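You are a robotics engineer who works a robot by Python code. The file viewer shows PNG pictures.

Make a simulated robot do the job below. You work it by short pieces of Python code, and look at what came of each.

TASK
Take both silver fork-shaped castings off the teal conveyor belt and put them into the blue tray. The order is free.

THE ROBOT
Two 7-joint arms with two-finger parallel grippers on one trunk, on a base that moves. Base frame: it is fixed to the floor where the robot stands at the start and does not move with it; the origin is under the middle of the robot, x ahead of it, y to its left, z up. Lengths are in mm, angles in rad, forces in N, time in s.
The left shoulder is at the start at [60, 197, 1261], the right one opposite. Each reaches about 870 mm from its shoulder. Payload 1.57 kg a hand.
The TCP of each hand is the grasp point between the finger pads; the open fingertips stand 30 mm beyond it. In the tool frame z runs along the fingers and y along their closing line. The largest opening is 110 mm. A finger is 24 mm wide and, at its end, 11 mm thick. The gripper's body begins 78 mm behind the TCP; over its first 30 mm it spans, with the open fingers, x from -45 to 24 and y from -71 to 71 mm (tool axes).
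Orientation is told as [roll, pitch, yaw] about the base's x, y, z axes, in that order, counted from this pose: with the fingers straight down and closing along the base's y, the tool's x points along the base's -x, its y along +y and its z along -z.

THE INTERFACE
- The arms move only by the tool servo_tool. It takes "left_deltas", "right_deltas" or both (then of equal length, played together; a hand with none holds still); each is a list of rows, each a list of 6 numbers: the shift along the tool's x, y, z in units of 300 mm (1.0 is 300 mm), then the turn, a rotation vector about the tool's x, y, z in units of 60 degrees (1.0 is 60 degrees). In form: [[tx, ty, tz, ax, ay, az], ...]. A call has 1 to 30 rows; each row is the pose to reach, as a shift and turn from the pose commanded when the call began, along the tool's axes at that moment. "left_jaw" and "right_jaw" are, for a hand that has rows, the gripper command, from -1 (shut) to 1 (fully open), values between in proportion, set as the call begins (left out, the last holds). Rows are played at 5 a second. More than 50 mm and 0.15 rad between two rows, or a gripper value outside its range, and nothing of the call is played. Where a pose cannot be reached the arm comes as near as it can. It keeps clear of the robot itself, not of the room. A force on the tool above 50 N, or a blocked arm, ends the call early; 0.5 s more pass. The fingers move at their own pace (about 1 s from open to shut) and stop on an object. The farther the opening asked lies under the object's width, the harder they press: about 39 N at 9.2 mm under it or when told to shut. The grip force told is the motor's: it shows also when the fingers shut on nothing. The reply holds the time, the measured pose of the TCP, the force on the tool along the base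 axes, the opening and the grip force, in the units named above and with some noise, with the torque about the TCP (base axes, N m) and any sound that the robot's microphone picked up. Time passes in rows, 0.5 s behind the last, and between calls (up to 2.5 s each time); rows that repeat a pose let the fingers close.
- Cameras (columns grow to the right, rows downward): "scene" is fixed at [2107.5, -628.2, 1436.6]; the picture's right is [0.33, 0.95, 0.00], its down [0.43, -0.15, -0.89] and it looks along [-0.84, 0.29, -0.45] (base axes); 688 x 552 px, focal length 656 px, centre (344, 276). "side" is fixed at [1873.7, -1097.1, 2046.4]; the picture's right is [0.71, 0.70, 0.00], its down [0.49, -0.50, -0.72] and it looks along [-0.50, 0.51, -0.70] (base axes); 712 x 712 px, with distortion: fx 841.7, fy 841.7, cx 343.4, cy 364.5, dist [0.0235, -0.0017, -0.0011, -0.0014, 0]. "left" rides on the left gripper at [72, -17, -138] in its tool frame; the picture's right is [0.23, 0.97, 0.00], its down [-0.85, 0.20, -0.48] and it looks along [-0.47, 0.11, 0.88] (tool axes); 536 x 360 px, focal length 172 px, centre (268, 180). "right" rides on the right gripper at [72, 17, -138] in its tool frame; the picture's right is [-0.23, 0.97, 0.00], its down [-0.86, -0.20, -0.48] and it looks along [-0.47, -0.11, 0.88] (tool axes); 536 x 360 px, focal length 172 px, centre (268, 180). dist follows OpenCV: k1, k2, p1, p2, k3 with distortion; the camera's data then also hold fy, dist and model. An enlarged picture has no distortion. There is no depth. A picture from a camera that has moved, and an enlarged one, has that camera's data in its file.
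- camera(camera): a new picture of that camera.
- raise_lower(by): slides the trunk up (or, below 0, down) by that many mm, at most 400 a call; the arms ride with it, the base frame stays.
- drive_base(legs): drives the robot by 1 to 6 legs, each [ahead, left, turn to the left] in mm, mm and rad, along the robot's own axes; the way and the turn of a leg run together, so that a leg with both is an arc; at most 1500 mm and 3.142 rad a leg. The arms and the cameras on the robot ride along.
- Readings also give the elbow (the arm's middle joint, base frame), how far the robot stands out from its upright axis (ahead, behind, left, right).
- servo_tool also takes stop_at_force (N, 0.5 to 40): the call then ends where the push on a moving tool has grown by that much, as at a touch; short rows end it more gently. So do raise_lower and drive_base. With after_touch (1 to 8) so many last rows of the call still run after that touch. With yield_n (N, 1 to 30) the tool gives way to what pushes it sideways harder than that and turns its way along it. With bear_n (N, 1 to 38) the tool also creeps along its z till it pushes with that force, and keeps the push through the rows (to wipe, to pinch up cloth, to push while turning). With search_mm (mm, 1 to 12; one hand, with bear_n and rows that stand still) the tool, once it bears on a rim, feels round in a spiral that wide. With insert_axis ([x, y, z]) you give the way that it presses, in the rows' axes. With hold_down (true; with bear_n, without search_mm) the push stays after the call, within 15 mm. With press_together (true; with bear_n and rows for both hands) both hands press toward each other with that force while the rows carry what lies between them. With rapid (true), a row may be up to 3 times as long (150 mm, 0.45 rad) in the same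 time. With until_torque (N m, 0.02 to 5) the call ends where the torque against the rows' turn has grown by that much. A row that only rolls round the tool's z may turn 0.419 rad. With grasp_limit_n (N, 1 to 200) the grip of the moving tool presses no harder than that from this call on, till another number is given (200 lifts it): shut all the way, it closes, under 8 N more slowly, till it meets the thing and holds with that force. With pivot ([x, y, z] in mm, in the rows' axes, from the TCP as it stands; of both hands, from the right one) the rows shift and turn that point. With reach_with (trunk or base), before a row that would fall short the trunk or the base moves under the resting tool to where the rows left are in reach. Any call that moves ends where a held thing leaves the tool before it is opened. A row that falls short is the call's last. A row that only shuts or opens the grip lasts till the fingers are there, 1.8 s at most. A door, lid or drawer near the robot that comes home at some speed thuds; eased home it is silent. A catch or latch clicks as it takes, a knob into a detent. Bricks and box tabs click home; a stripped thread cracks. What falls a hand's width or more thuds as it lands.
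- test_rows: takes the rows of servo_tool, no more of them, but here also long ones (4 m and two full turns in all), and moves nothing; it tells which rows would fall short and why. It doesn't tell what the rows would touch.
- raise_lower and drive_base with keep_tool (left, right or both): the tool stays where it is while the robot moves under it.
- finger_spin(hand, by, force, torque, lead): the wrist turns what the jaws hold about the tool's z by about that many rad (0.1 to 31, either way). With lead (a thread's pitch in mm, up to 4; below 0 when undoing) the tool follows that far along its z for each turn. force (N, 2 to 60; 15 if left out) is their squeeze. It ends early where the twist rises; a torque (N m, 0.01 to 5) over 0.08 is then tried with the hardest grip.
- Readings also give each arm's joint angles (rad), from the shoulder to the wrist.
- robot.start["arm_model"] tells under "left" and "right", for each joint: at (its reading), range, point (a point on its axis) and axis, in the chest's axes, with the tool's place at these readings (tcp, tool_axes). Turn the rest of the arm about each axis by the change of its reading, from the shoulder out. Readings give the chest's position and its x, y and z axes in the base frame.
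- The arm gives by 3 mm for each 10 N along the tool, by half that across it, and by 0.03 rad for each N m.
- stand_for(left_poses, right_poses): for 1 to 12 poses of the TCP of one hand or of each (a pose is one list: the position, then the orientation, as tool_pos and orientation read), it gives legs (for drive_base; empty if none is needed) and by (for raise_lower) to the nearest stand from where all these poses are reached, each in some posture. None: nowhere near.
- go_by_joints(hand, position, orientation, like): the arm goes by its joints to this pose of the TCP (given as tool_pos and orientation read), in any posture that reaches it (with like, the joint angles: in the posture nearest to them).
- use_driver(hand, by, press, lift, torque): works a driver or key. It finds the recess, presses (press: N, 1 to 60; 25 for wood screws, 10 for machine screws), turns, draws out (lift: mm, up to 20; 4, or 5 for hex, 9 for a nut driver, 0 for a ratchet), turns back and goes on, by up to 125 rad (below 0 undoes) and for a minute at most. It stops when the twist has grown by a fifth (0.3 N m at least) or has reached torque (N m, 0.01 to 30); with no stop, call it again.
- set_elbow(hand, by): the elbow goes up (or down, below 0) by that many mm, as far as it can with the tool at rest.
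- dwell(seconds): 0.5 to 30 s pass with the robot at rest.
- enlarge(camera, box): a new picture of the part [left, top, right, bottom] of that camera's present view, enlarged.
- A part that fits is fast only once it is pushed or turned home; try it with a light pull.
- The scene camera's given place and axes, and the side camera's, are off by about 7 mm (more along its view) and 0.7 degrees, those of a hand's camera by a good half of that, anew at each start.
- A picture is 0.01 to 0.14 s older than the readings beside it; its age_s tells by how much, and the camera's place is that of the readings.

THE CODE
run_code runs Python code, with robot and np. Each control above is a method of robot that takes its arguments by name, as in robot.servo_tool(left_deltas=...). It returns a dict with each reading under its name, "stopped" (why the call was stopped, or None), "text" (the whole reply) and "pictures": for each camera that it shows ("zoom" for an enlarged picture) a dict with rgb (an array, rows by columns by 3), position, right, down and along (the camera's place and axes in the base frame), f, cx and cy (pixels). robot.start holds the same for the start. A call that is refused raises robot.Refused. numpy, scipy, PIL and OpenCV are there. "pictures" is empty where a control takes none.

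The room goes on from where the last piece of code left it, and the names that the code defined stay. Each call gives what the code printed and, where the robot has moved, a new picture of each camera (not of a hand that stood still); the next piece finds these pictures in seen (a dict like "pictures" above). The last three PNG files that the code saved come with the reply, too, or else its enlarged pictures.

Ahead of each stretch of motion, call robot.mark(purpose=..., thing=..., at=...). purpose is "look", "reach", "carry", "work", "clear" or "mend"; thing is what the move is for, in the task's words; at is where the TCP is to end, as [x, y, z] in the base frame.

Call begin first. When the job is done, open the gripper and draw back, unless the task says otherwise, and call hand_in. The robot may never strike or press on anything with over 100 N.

Request:
begin()

```text
The code runs in /workdir/runs/start0.
time_s: 0.0
left_tool_pos: [371.9, 78.8, 1081.7]
left_orientation: [-0.001, 0.001, -0.001]
left_wrist_force: [-0.2, -0.7, -0.3]
left_wrist_torque: [0.0, -0.01, -0.02]
left_gripper_width: 110.0
left_grip_force: 0.2
left_joint angles: [-0.314, 0.272, 0.052, 2.222, -0.024, 0.648, 0.384]
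left_elbow: [169.0, 158.1, 1553.0]
right_tool_pos: [366.4, -262.0, 1145.1]
right_orientation: [0.001, 0.0, -0.001]
right_wrist_force: [0.2, 0.5, -0.8]
right_wrist_torque: [0.04, 0.0, 0.01]
right_gripper_width: 110.3
right_grip_force: 0.0
right_joint angles: [0.211, 0.066, 0.0, 2.232, 0.002, 0.843, -0.213]
right_elbow: [113.9, -207.3, 1568.3]
trunk travel left (down, up): [-756.0, 234.0]
robot x, y, heading: [1.5, -4.3, -0.002]
stands out: [427.0, 290.0, 281.0, 334.0]
chest position: [1.3, 0.3, 1260.1]
chest axes: [[1.0, 0.0, -0.0016], [0.0, 1.0, 0.0006], [0.0016, -0.0006, 1.0]]
at 0 s; pictures: scene, right, left, side
```

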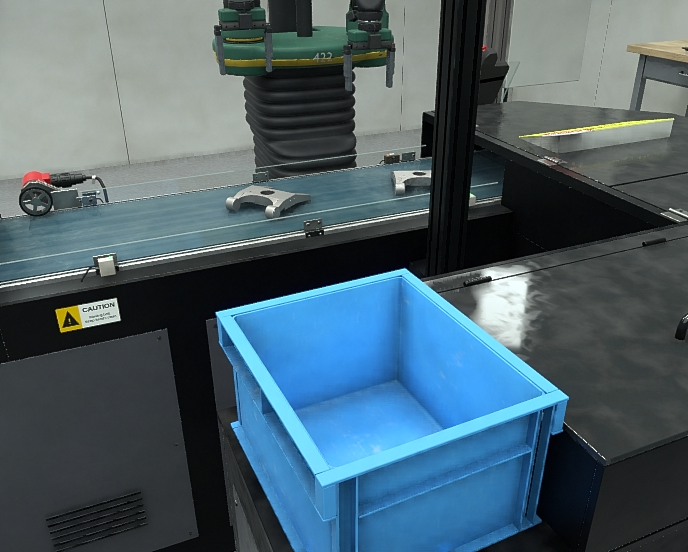

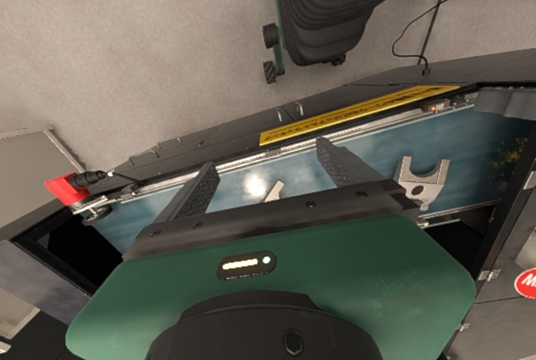

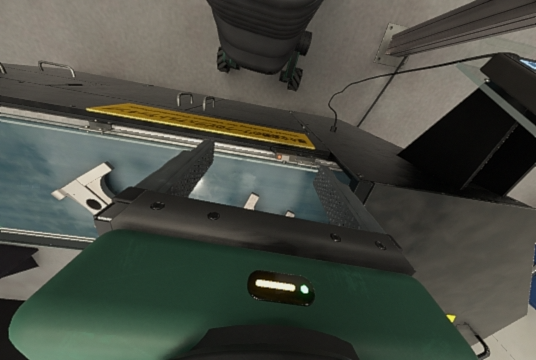

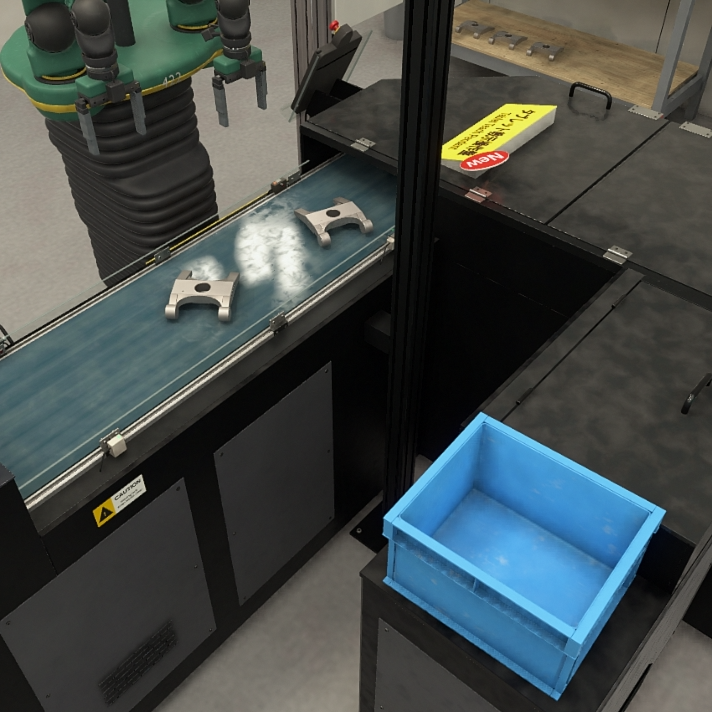

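```python
from PIL import Image
import json
S=robot.start
print(S.keys())
for k,p in S['pictures'].items():
    print(k,{a:(b if a!='rgb' else b.shape) for a,b in p.items()})
    Image.fromarray(p['rgb']).save(f'start_{k}.png')
print(S['arm_model'])
z1=robot.enlarge(camera='side',box=[140,170,400,350])
z2=robot.enlarge(camera='scene',box=[200,140,460,250])
for z in (z1,z2):
    print(z['text']); print({a:(b if a!='rgb' else b.shape) for a,b in z['pictures']['zoom'].items()})
Image.fromarray(z1['pictures']['zoom']['rgb']).save('z1.png');Image.fromarray(z2['pictures']['zoom']['rgb']).save('z2.png')
Image.fromarray(S['pictures']['side']['rgb']).resize((1424,1424),Image.LANCZOS).save('side2.png')
```

```text
dict_keys(['stopped', 'text', 'time_s', 'left_tool_pos', 'left_orientation', 'left_wrist_force', 'left_wrist_torque', 'left_gripper_width', 'left_grip_force', 'left_joint angles', 'left_elbow', 'right_tool_pos', 'right_orientation', 'right_wrist_force', 'right_wrist_torque', 'right_gripper_width', 'right_grip_force', 'right_joint angles', 'right_elbow', 'trunk travel left (down, up)', 'robot x, y, heading', 'stands out', 'chest position', 'chest axes', 'pictures', 'arm_model'])
scene {'position': array([2107.5, -628.2, 1436.6]), 'right': array([0.3269, 0.9451, 0.    ]), 'down': array([ 0.427 , -0.1477, -0.8921]), 'along': array([-0.8431,  0.2916, -0.4519]), 'f': 656.2, 'cx': 344.0, 'cy': 276.0, 'age_s': 0.124, 'rgb': (552, 688, 3)}
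right {'position': array([ 293.8, -245.6, 1282. ]), 'right': array([2.270e-01, 9.739e-01, 6.000e-04]), 'down': array([ 0.8556, -0.1997,  0.4777]), 'along': array([ 0.4653, -0.1078, -0.8786]), 'f': 171.7, 'cx': 268.0, 'cy': 180.0, 'age_s': 0.138, 'rgb': (360, 536, 3)}
left {'position': array([ 300.9,   62.6, 1220.2]), 'right': array([-0.2268,  0.9739,  0.0026]), 'down': array([0.856 , 0.198 , 0.4776]), 'along': array([ 0.4647,  0.1105, -0.8786]), 'f': 171.7, 'cx': 268.0, 'cy': 180.0, 'age_s': 0.14, 'rgb': (360, 536, 3)}
side {'position': array([ 1873.7, -1097.1,  2046.4]), 'right': array([0.7125, 0.7017, 0.    ]), 'down': array([ 0.4887, -0.4962, -0.7176]), 'along': array([-0.5036,  0.5113, -0.6964]), 'f': 841.7, 'cx': 343.4, 'cy': 364.5, 'fy': 841.7, 'dist': array([ 0.0235, -0.0017, -0.0011, -0.0014,  0.    ]), 'model': 'radial', 'age_s': 0.11, 'rgb': (712, 712, 3)}
{'left': {'at': [-0.31364, 0.27245, 0.05271, 2.22215, -0.02391, 0.64699, 0.38362], 'range': [[-2.25147, 2.25147], [-0.31416, 2.70526], [-2.56563, 2.56563], [0.03491, 2.56563], [-2.86234, 2.86234], [-2.00713, 2.00713], [-3.00197, 3.00197]], 'point': [[58.2, 197.9, -99.1], [58.0, 197.9, 0.9], [81.7, 190.3, 90.7], [168.9, 160.0, 290.8], [251.0, 127.8, 233.4], [368.9, 80.3, 65.8], [369.1, 80.2, -4.2]], 'axis': [[-0.0016, 0.0006, 1.0], [0.3085, 0.9512, -0.0001], [-0.2544, 0.0824, -0.9636], [0.3564, 0.9342, -0.0142], [-0.5607, 0.226, 0.7966], [0.3742, 0.9273, 0.0003], [-0.0021, 0.0006, 1.0]], 'slides': [False, False, False, False, False, False, False], 'tcp': [369.5, 80.2, -177.2], 'tool_axes': [[-1.0, -0.0001, -0.0021], [-0.0001, 1.0, -0.0006], [0.0021, -0.0006, -1.0]]}, 'right': {'at': [0.21153, 0.06545, 0.00035, 2.23158, 0.0014, 0.84387, -0.21223], 'range': [[-2.25147, 2.25147], [-0.31416, 2.70526], [-2.56563, 2.56563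], [0.03491, 2.56563], [-2.86234, 2.86234], [-2.00713, 2.00713], [-3.00197, 3.00197]], 'point': [[58.2, -196.5, -98.8], [58.0, -196.4, 1.2], [63.8, -197.7, 94.2], [112.0, -207.9, 308.9], [207.5, -228.4, 269.8], [361.5, -261.5, 130.4], [361.7, -261.4, 60.4]], 'axis': [[0.0016, -0.0006, -1.0], [0.21, 0.9777, -0.0002], [0.0624, -0.0131, 0.998], [0.2096, 0.9778, -0.0002], [0.7321, -0.1571, -0.6629], [0.2105, 0.9776, 0.0009], [0.0024, 0.0004, -1.0]], 'slides': [False, False, False, False, False, False, False], 'tcp': [362.1, -261.4, -112.6], 'tool_axes': [[-1.0, -0.0001, -0.0024], [-0.0001, 1.0, 0.0004], [0.0024, 0.0004, -1.0]]}}
2.74 times; it has an f, cx and cy of its own
{'position': array([ 1873.7, -1097.1,  2046.4]), 'right': array([0.7125, 0.7017, 0.    ]), 'down': array([ 0.4887, -0.4962, -0.7176]), 'along': array([-0.5036,  0.5113, -0.6964]), 'f': 2309.8, 'cx': 556.7, 'cy': 642.1, 'age_s': 0.11, 'rgb': (712, 712, 3)}
2.65 times; it has an f, cx and cy of its own
{'position': array([2107.5, -628.2, 1436.6]), 'right': array([0.3269, 0.9451, 0.    ]), 'down': array([ 0.427 , -0.1477, -0.8921]), 'along': array([-0.8431,  0.2916, -0.4519]), 'f': 1736.5, 'cx': 381.0, 'cy': 490.3, 'age_s': 0.124, 'rgb': (552, 688, 3)}
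at 0 s; pictures: z1.png, z2.png, side2.png
```

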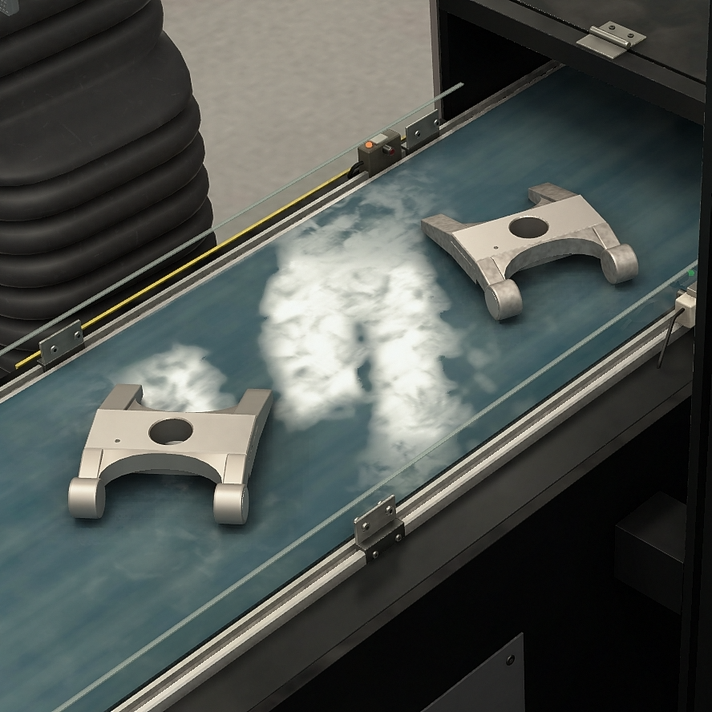

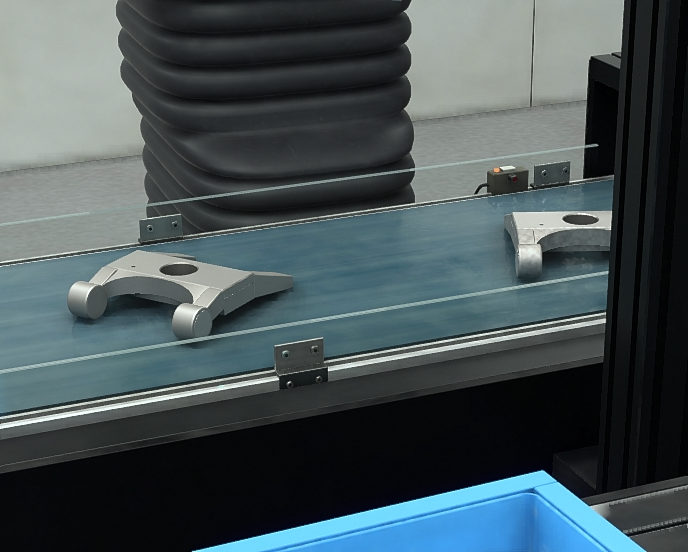

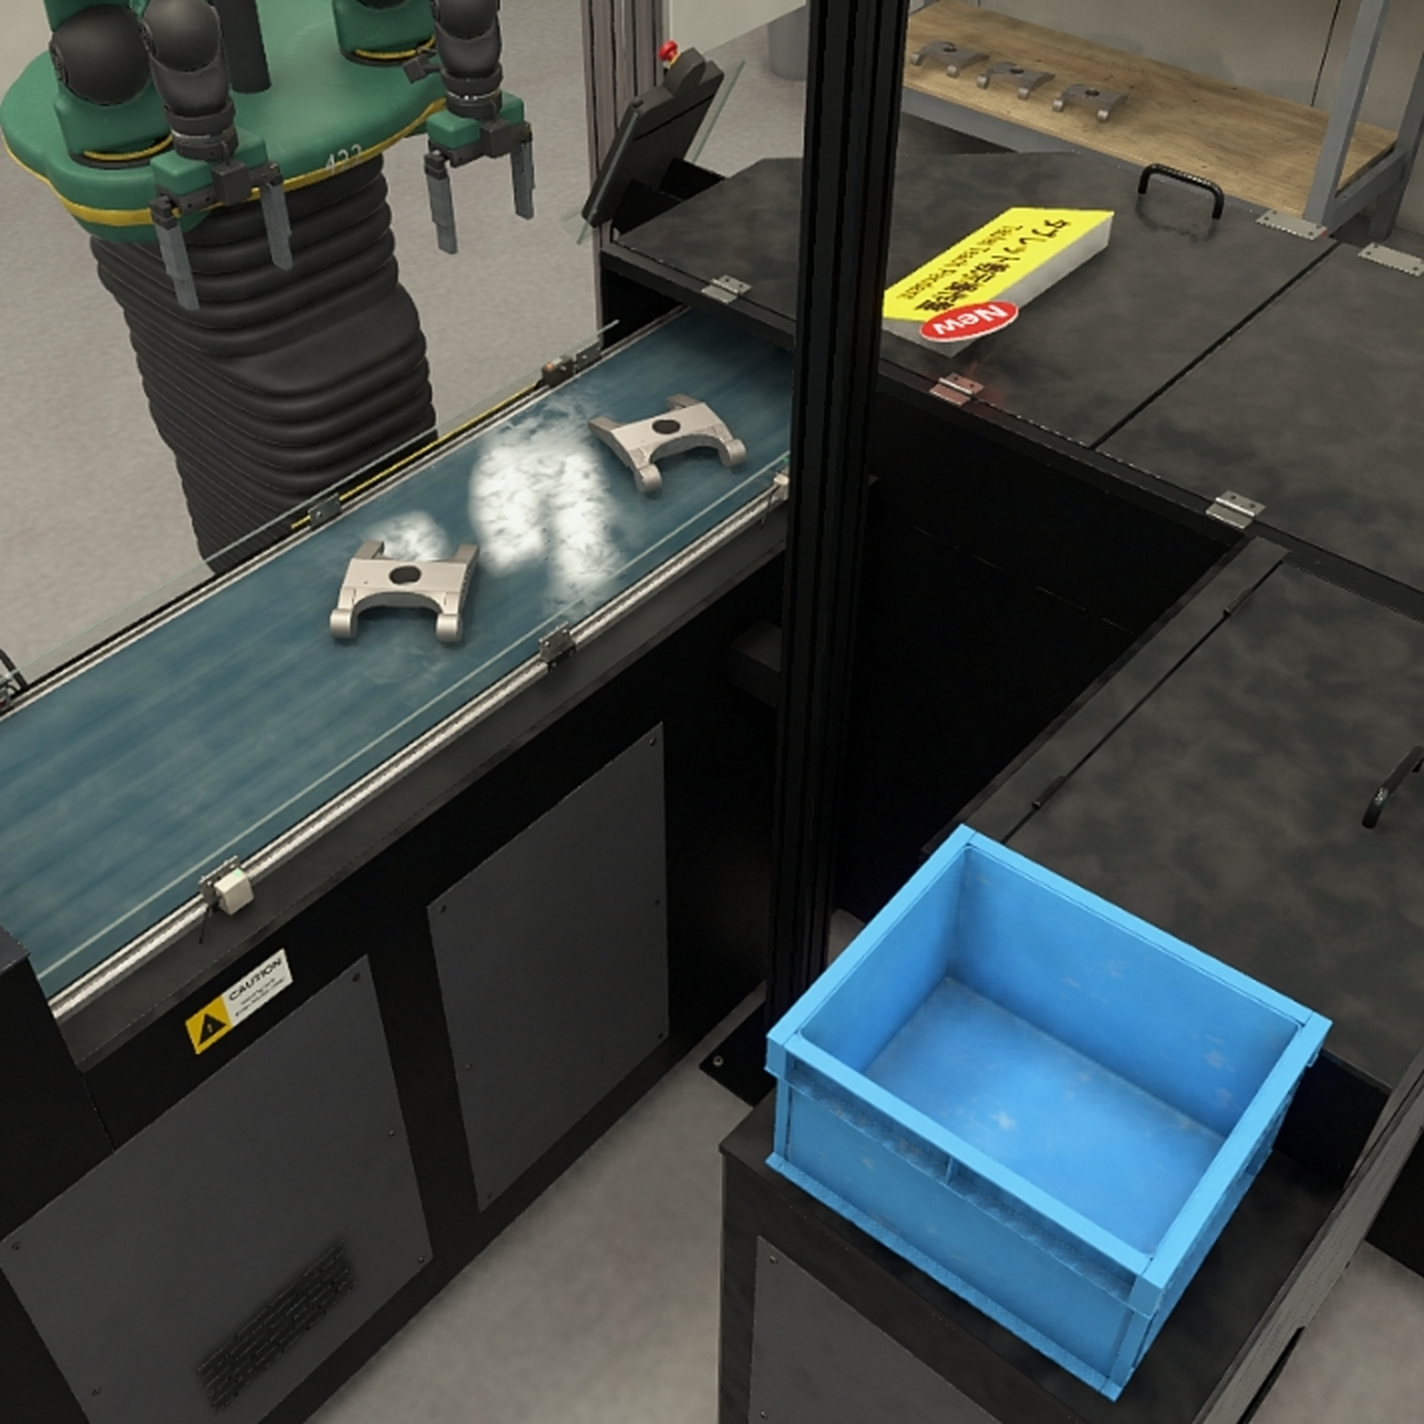

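```python
import cv2
from scipy.spatial.transform import Rotation as Rot
P=S['pictures']
def ray(c,u,v):
    if 'dist' in c:
        K=np.array([[c['f'],0,c['cx']],[0,c.get('fy',c['f']),c['cy']],[0,0,1]])
        x,y=cv2.undistortPoints(np.array([[[u,v]]],float),K,np.array(c['dist']))[0,0]
    else:
        x,y=(u-c['cx'])/c['f'],(v-c['cy'])/c['f']
    d=x*np.array(c['right'])+y*np.array(c['down'])+np.array(c['along'])
    return np.array(c['position'],float),d/np.linalg.norm(d)
def tri(*obs):
    A=np.zeros((3,3));b=np.zeros(3);R=[]
    for c,u,v in obs:
        o,d=ray(c,u,v);M=np.eye(3)-np.outer(d,d);A+=M;b+=M@o;R.append((o,M))
    p=np.linalg.solve(A,b)
    return p.round(1),[round(float(np.linalg.norm(M@(p-o))),1) for o,M in R]
def onz(c,u,v,z):
    o,d=ray(c,u,v);return (o+d*(z-o[2])/d[2]).round(1)
def proj(c,p):
    q=np.array(p,float)-c['position'];x,y,z=q@c['right'],q@c['down'],q@c['along']
    if 'dist' in c:
        K=np.array([[c['f'],0,c['cx']],[0,c.get('fy',c['f']),c['cy']],[0,0,1]])
        return cv2.projectPoints(np.array([[x,y,z]]),np.zeros(3),np.zeros(3),K,np.array(c['dist']))[0][0,0]
    return np.array([c['cx']+c['f']*x/z,c['cy']+c['f']*y/z])
sc,sd,cl,cr=P['scene'],P['side'],P['left'],P['right']
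Z1=z1['pictures']['zoom'];Z2=z2['pictures']['zoom']
print('holeA',tri((Z1,171,431),(Z2,179,268)))
print('holeB',tri((Z1,528,227),(Z2,581,219)))
print('tray', tri((sd,481,412),(sc,405,268)),tri((sd,384,517),(sc,216,312)),tri((sd,577,645),(sc,322,486)),tri((sd,666,511),(sc,569,397)))
print('hinge far',tri((Z1,375,518),(Z2,299,353)))
print('hinge near',tri((Z1,61,343),(Z2,161,228)),tri((Z1,421,129),(Z2,551,174)))
print('glass top end',tri((Z1,462,84),(Z2,597,145)))
print('hinge cover',tri((sd,478,195),(sc,549,160)), tri((sd,618,255),(sc,676,214)))
for k in ('left','right'):
    Image.fromarray(P[k]['rgb']).resize((1608,1080),Image.LANCZOS).save(f'{k}3.png')
Image.fromarray(P['scene']['rgb']).resize((1376,1104),Image.LANCZOS).save(f'sc2.png')
```

```text
holeA (array([ 693.6, -322.5,  928.5]), [3.4, 3.4])
holeB (array([698.2,  58.8, 933.5]), [3.2, 3.2])
tray (array([1388.2, -291.2, 1050. ]), [2.1, 2.1]) (array([1413.6, -548.3, 1045. ]), [2.6, 2.6]) (array([1718.4, -513. , 1036.6]), [0.1, 0.1]) (array([1696.1, -256. , 1048.5]), [1.3, 1.3])
hinge far (array([ 859.2, -263.7,  905.1]), [3.3, 3.3])
hinge near (array([ 518.9, -300.2,  908.1]), [3.8, 3.8]) (array([498.9, 119.1, 915.4]), [4.2, 4.2])
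glass top end (array([502.5, 168.4, 942.5]), [4.1, 4.1])
hinge cover (array([ 979.2,  223.2, 1032.6]), [4.7, 4.7]) (array([1310. ,  248.1, 1030.9]), [5.5, 5.5])
at 0 s; pictures: left3.png, right3.png, sc2.png
```

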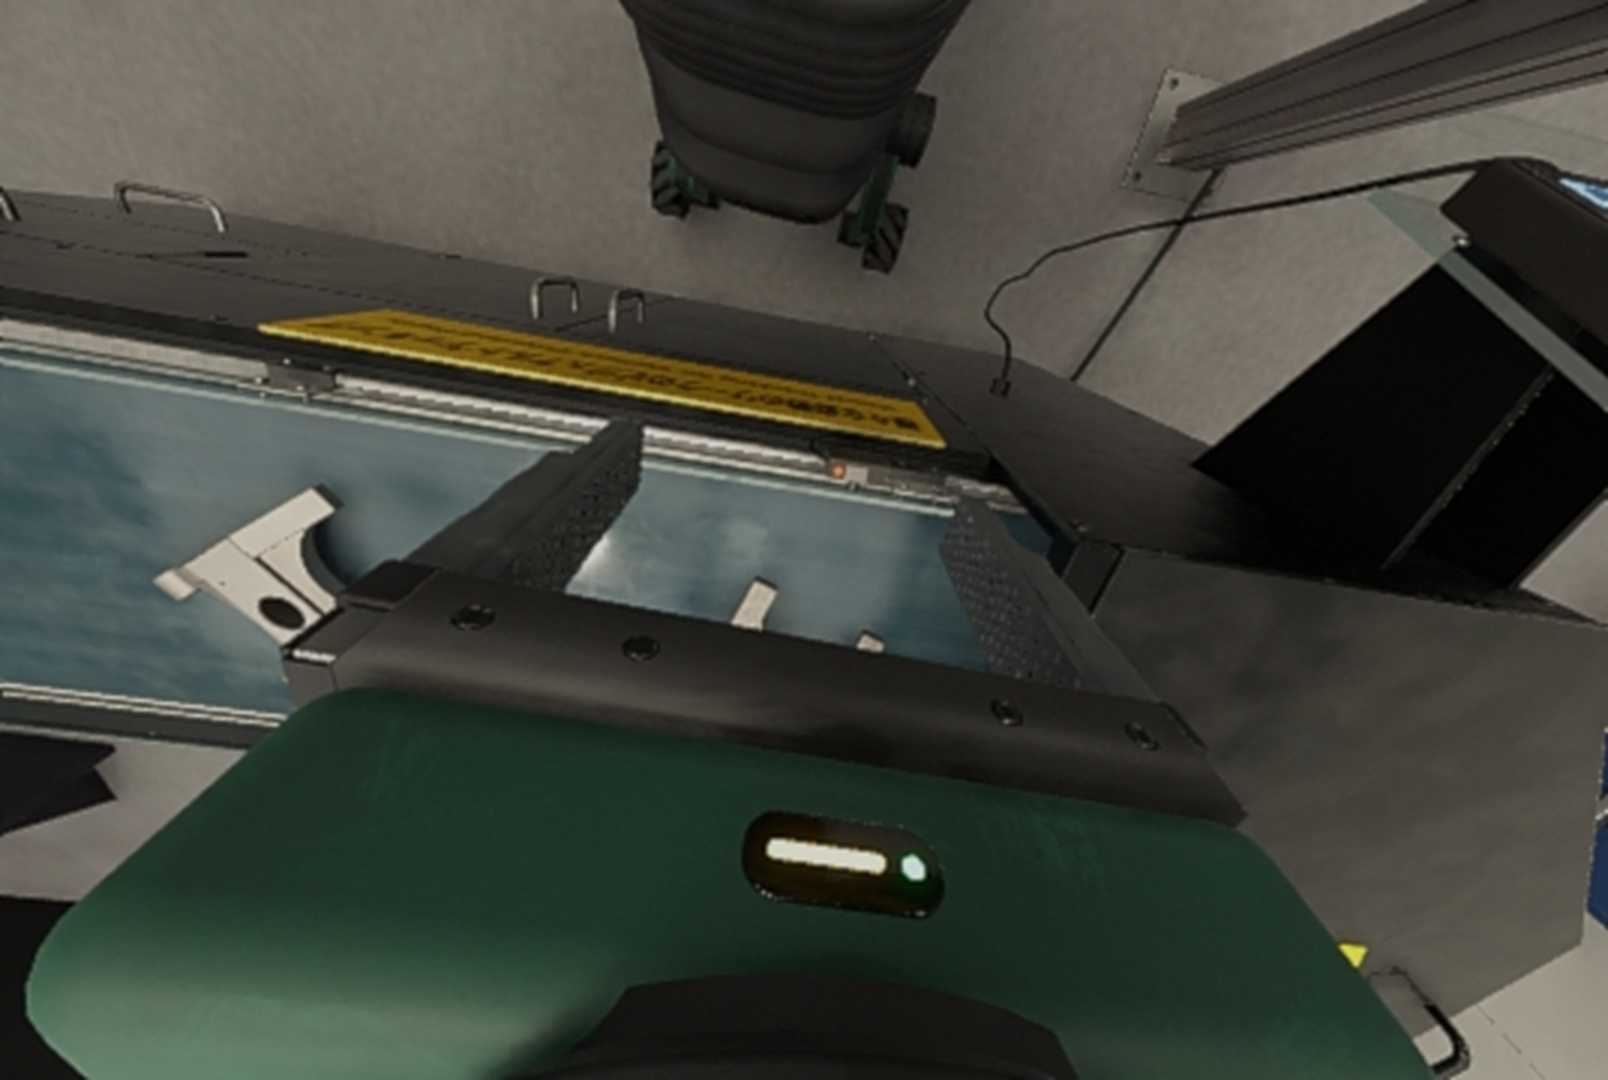

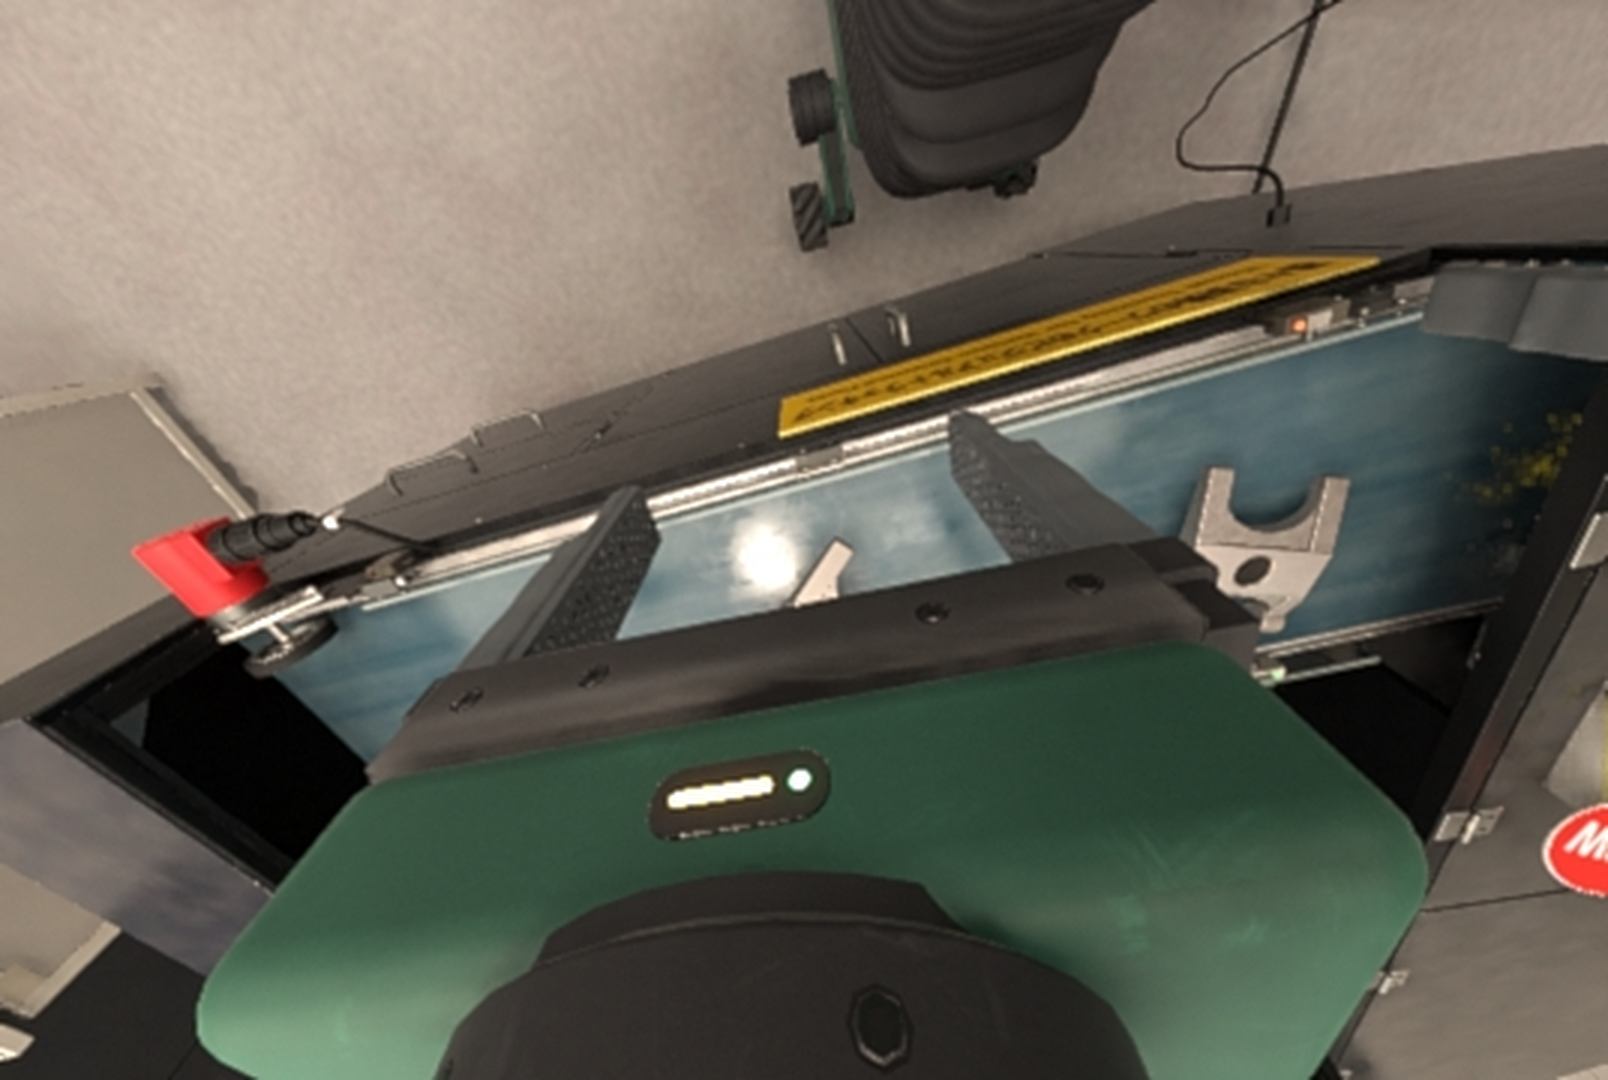

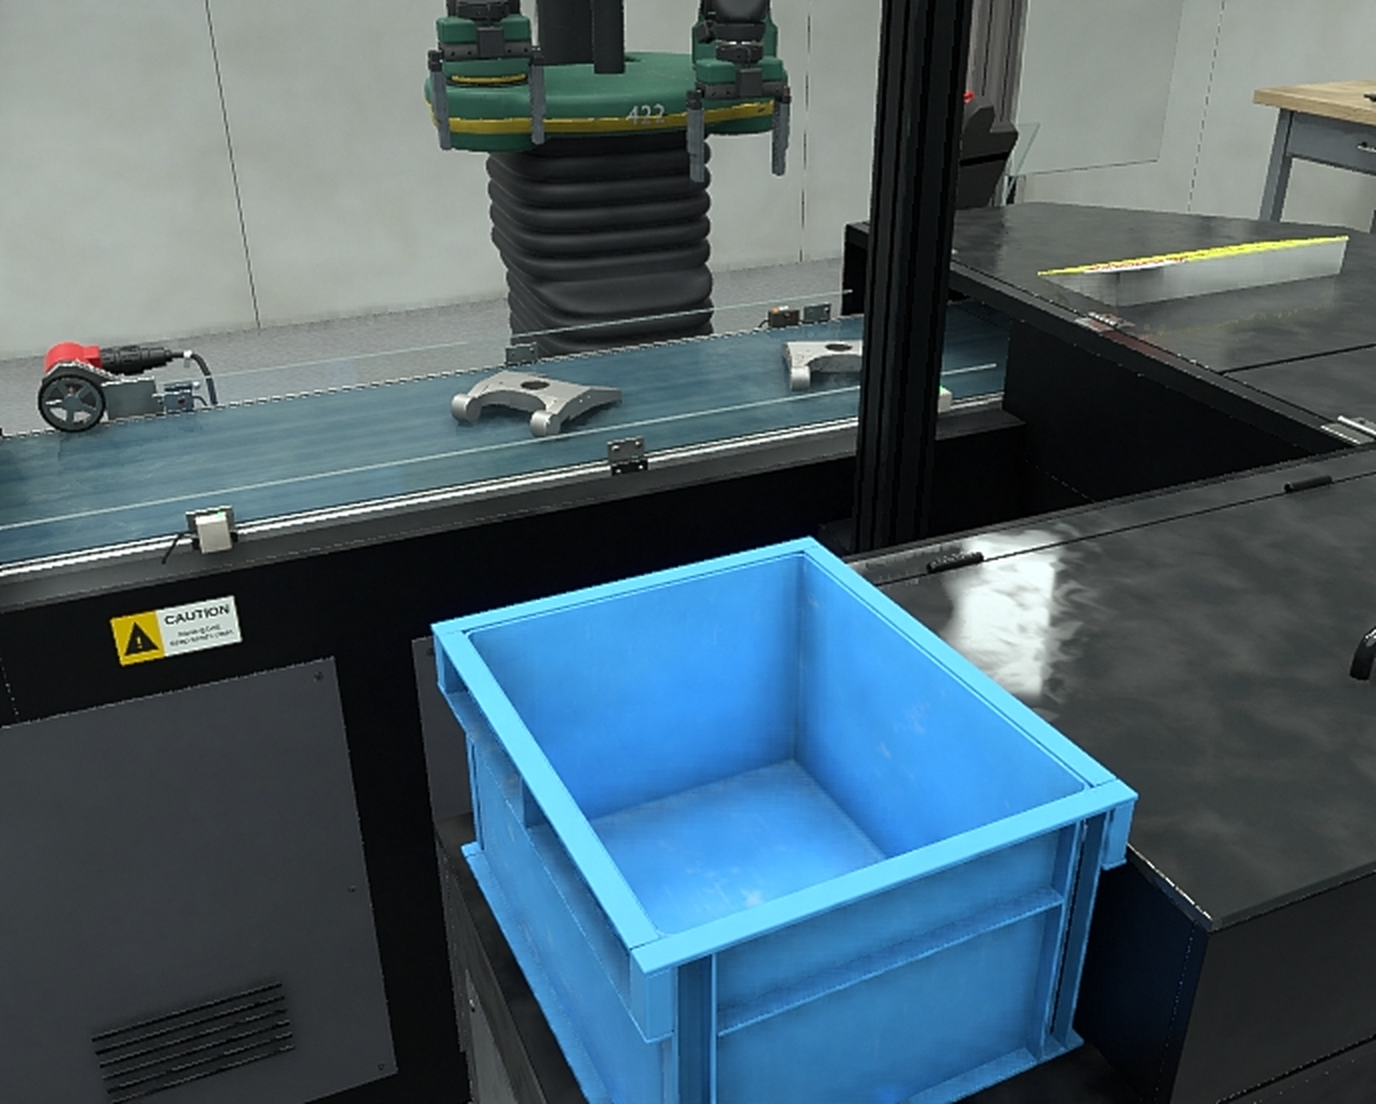

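```python
def zoom(cam,box,name):
    z=robot.enlarge(camera=cam,box=box)['pictures']['zoom'];Image.fromarray(z['rgb']).save(name+'.png');return z
def big(c,name,s=3,gamma=1.0):
    a=(255*(c['rgb']/255.)**gamma).astype(np.uint8)
    Image.fromarray(a).resize((int(a.shape[1]*s),int(a.shape[0]*s)),Image.LANCZOS).save(name+'.png')
zr=robot.enlarge(camera='right',box=[0,100,180,360])['pictures']['zoom'];big(zr,'zr',3,0.7)
big(sd,'sdg',2,0.5);big(sc,'scg',2,0.5)
r=robot.stand_for(right_poses=[[1554,-402,950,0,0,0]]);print(r)
r=robot.stand_for(right_poses=[[1554,-402,950,0,0,1.65]],left_poses=[[1554,-402,950,0,0,1.65]]);print(r)
```

```text
{'stopped': None, 'text': 'legs: [[1200.0, -900.0, 0.0], [0.0, 0.0, 1.571]]\nby: 0.0', 'legs': [[1200.0, -900.0, 0.0], [0.0, 0.0, 1.571]], 'by': 0.0, 'pictures': {}}
{'stopped': None, 'text': 'legs: None\nby: None', 'legs': None, 'by': None, 'pictures': {}}
at 0 s; pictures: scene, side, zr.png, sdg.png, scg.png
```

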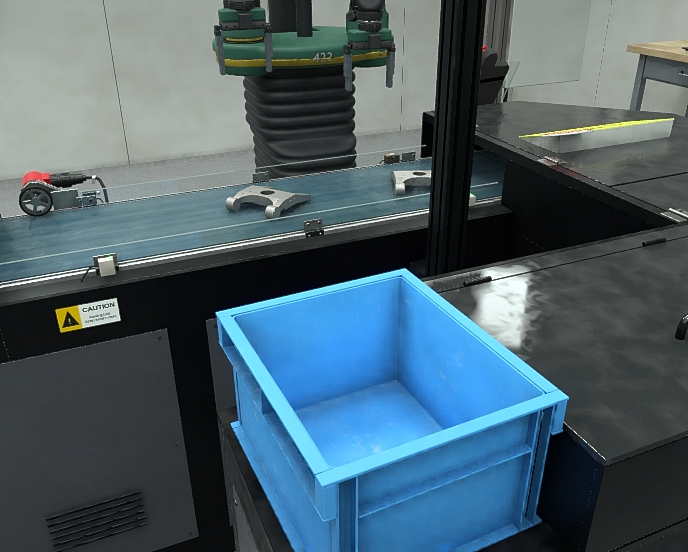

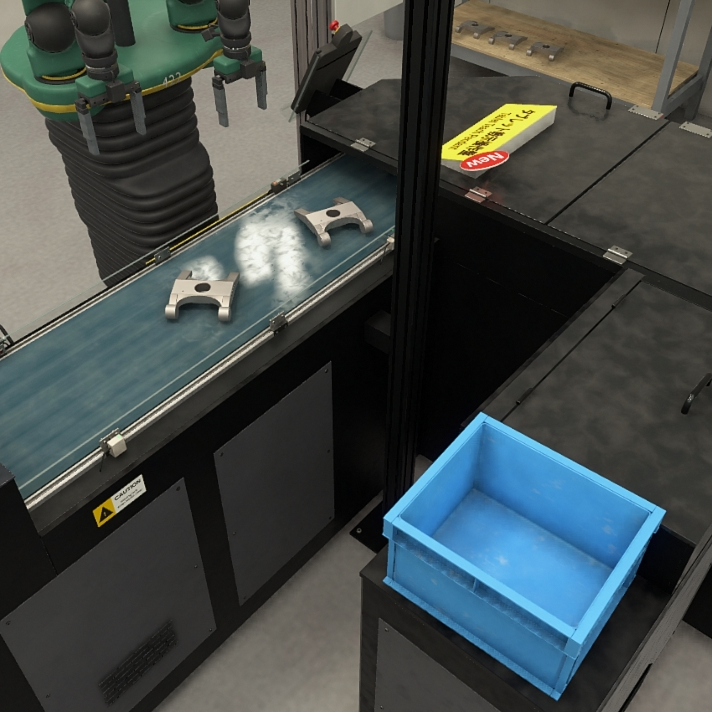

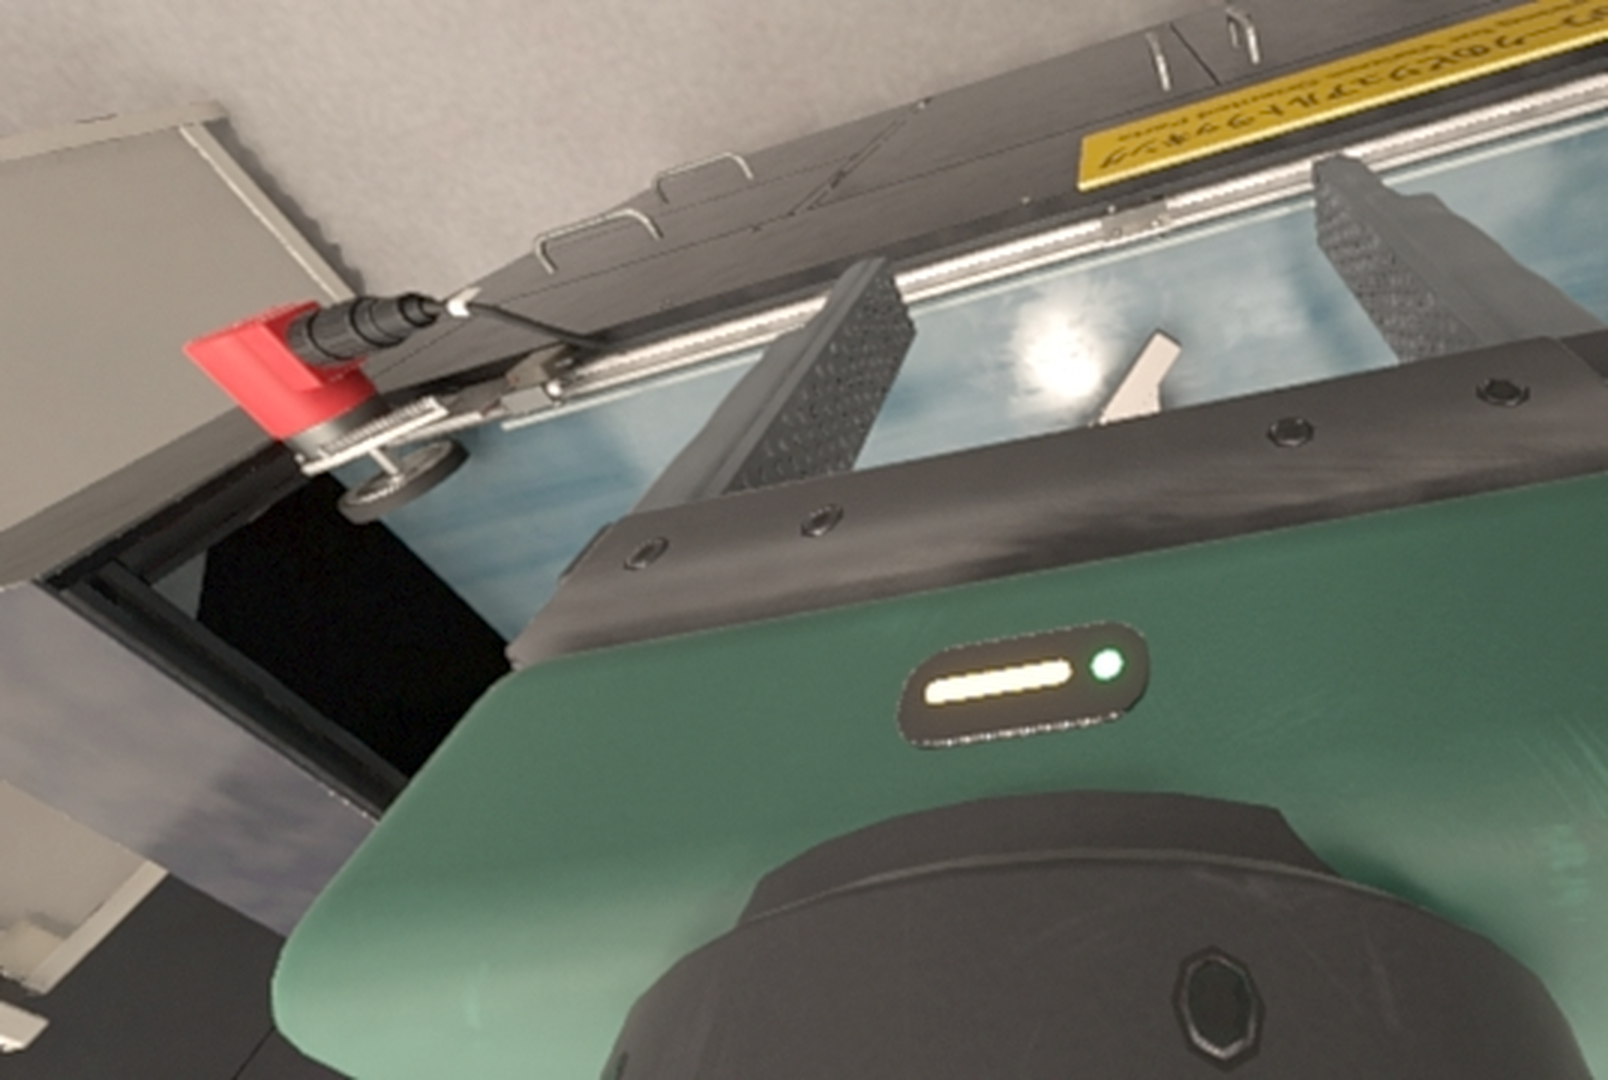

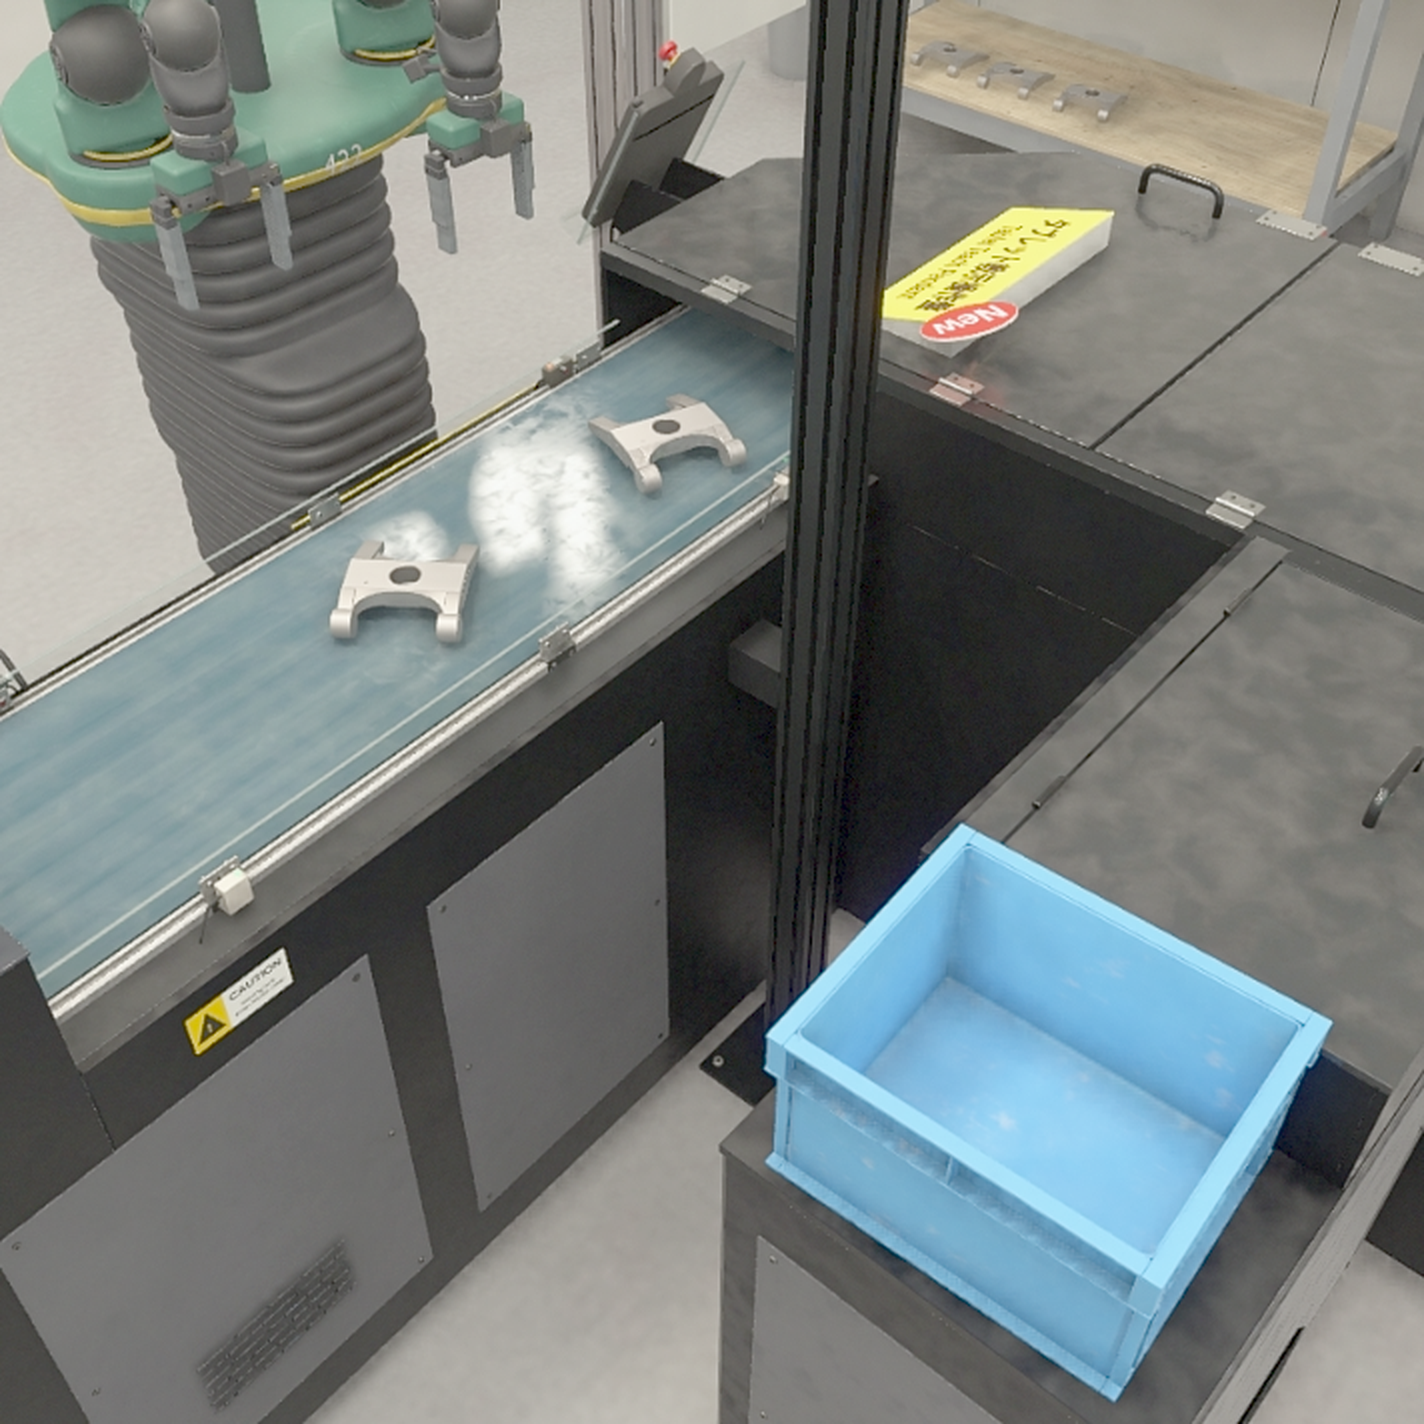

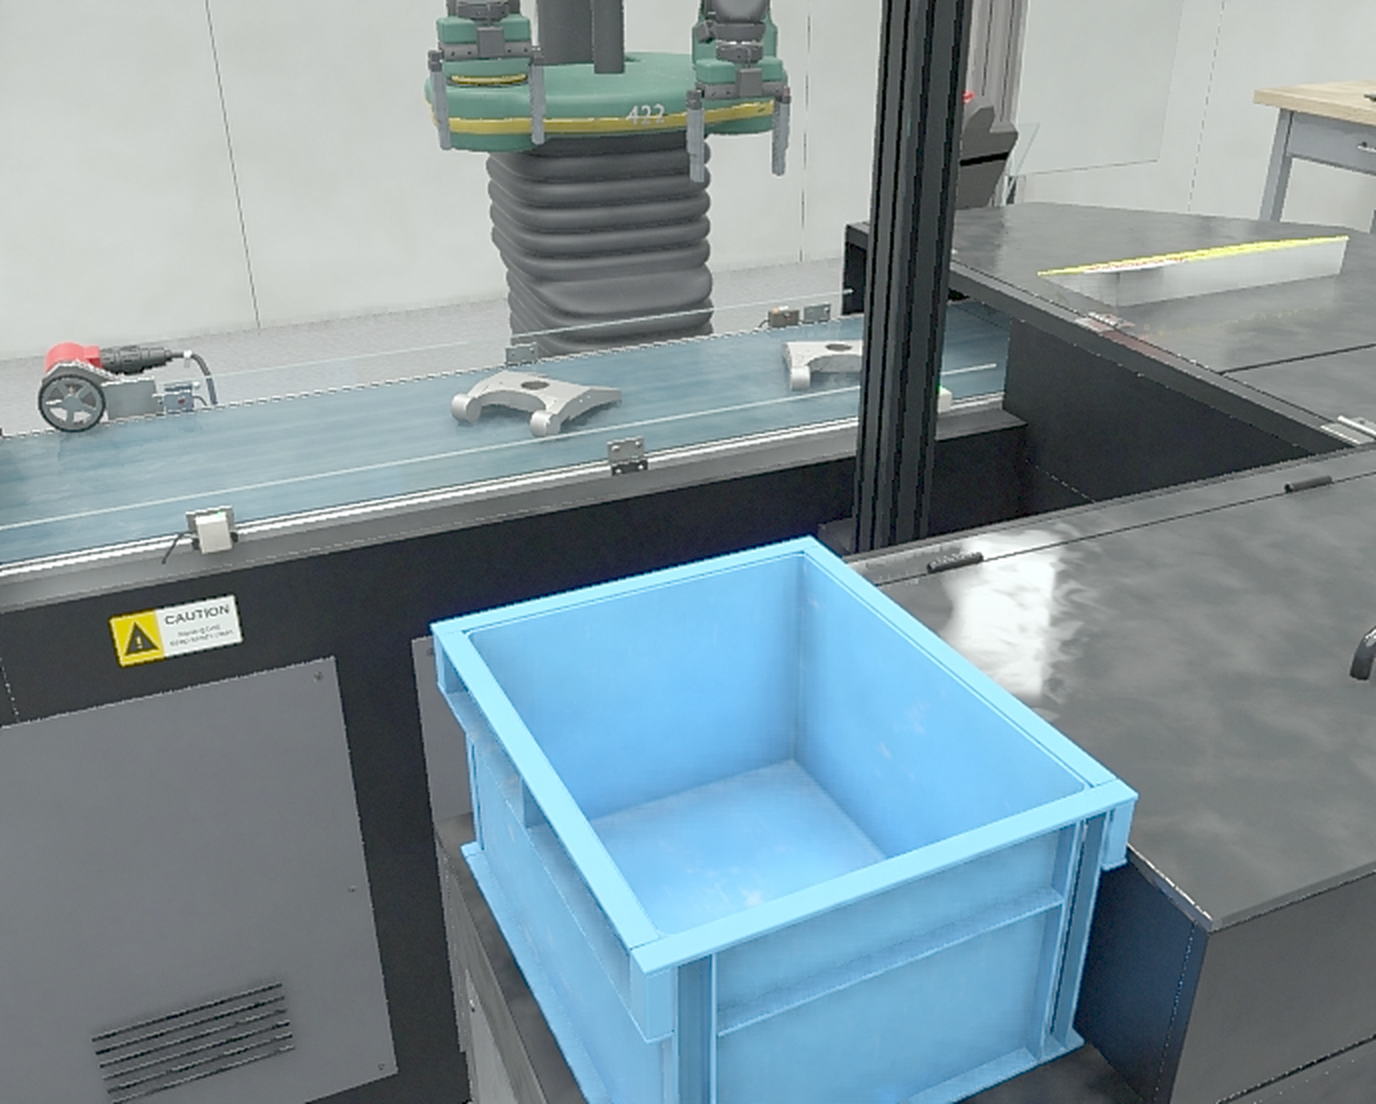

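```python
print({a:(b if a!='rgb' else b.shape) for a,b in zr.items()})
for n,(u,v) in dict(part0=(215,110),part1=(360,300),cab1=(490,275),cab2=(1180,20)).items():
    print(n,onz(zr,u/3,v/3,0))
for n,(u,v) in dict(postTop=(0,150),far1=(160,870),far2=(35,990),far3=(45,1020)).items():
    o,d=ray(zr,u/3,v/3);print(n,d.round(3),np.degrees(np.arctan2(d[1],d[0])).round(1))
for u,v in [(1230,1424),(1424,1020),(1295,1424),(1424,1130)]:
    o,d=ray(sd,u/2,v/2);print(d.round(3),np.degrees(np.arctan2(d[1],d[0])).round(1))
print('cab far floor',onz(sd,275/2,1424/2,0),onz(sd,765/2,985/2,0))
print('post plate',onz(sd,350,533,0))
print('stand corner',tri((sd,360,573),(sc,218,411)))
print('tray bottom out',tri((sd,383,581),(sc,231,424)),'inner',tri((sd,474,488),(sc,397,380)))
print('cab near floor L',onz(cl,1000/3,355/3,0),onz(cl,0,190/3,0))
print('wheels',onz(cl,880/3,265/3,50),onz(cl,670/3,215/3,50))
def topdown(cams,z,x0,x1,y0,y1,res=5):
    xs=np.arange(x1,x0,-res);ys=np.arange(y1,y0,-res)
    X,Y=np.meshgrid(xs,ys,indexing='ij');out=[]
    for c in cams:
        q=np.stack([X,Y,np.full(X.shape,z)],-1)-c['position']
        zz=q@c['along'];u=c['cx']+c['f']*(q@c['right'])/zz;v=c['cy']+c['f']*(q@c['down'])/zz
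        u[zz<=0]=-9
        im=cv2.remap(c['rgb'],u.astype(np.float32),v.astype(np.float32),cv2.INTER_CUBIC)
        out.append(im)
    return out,xs,ys
def grid(im,xs,ys,step):
    im=im.copy();res=xs[0]-xs[1]
    for x in np.arange(np.ceil(xs[-1]/step)*step,xs[0],step):
        r=int(round((xs[0]-x)/res));ov=im.copy();cv2.line(ov,(0,r),(im.shape[1],r),(255,255,0),1);im=cv2.addWeighted(ov,.4,im,.6,0);cv2.putText(im,str(int(x)),(2,r-2),0,.4,(255,0,0))
    for y in np.arange(np.ceil(ys[-1]/step)*step,ys[0],step):
        c=int(round((ys[0]-y)/res));ov=im.copy();cv2.line(ov,(c,0),(c,im.shape[0]),(255,255,0),1);im=cv2.addWeighted(ov,.4,im,.6,0);cv2.putText(im,str(int(y)),(c+2,12),0,.4,(255,0,0))
    return im
o,xs,ys=topdown([cr],0,-1000,2500,-4500,1000)
Image.fromarray(grid(o[0],xs,ys,500)).save('td.png')
zA=zoom('side',[145,240,265,360],'zA');zB=zoom('side',[275,160,395,280],'zB')
```

```text
{'position': array([ 293.8, -245.6, 1282. ]), 'right': array([2.270e-01, 9.739e-01, 6.000e-04]), 'down': array([ 0.8556, -0.1997,  0.4777]), 'along': array([ 0.4653, -0.1078, -0.8786]), 'f': 237.8, 'cx': 371.1, 'cy': 110.8, 'age_s': 0.138, 'rgb': (360, 536, 3)}
part0 [  185.  -1831.3     0. ]
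part1 [  559.5 -1849.4     0. ]
cab1 [  570.6 -1562.6     0. ]
cab2 [ 425.6 -162.3    0. ]
postTop [-0.058 -0.843 -0.535] -93.9
far1 [ 0.441 -0.852 -0.284] -62.7
far2 [ 0.448 -0.868 -0.216] -62.7
far3 [ 0.465 -0.861 -0.205] -61.6
[-0.065  0.472 -0.879] 97.8
[-0.098  0.663 -0.742] 98.4
[-0.041  0.491 -0.87 ] 94.7
[-0.068  0.627 -0.776] 96.2
cab far floor [ 891.3 -814.8    0. ] [867.3  93.    0. ]
post plate [898.8 -79.9  -0. ]
stand corner (array([1378.4, -556.6,  870.7]), [0.7, 0.7])
tray bottom out (array([1416.9, -544.9,  876.1]), [1.5, 1.5]) inner (array([1408.3, -305.3,  883.9]), [1.7, 1.7])
cab near floor L [383.4 539.4   0. ] [  540.5 -1498.2     0. ]
wheels [274.3 215.9  50. ] [ 284.7 -202.8   50. ]
at 0 s; pictures: td.png, zA.png, zB.png
```

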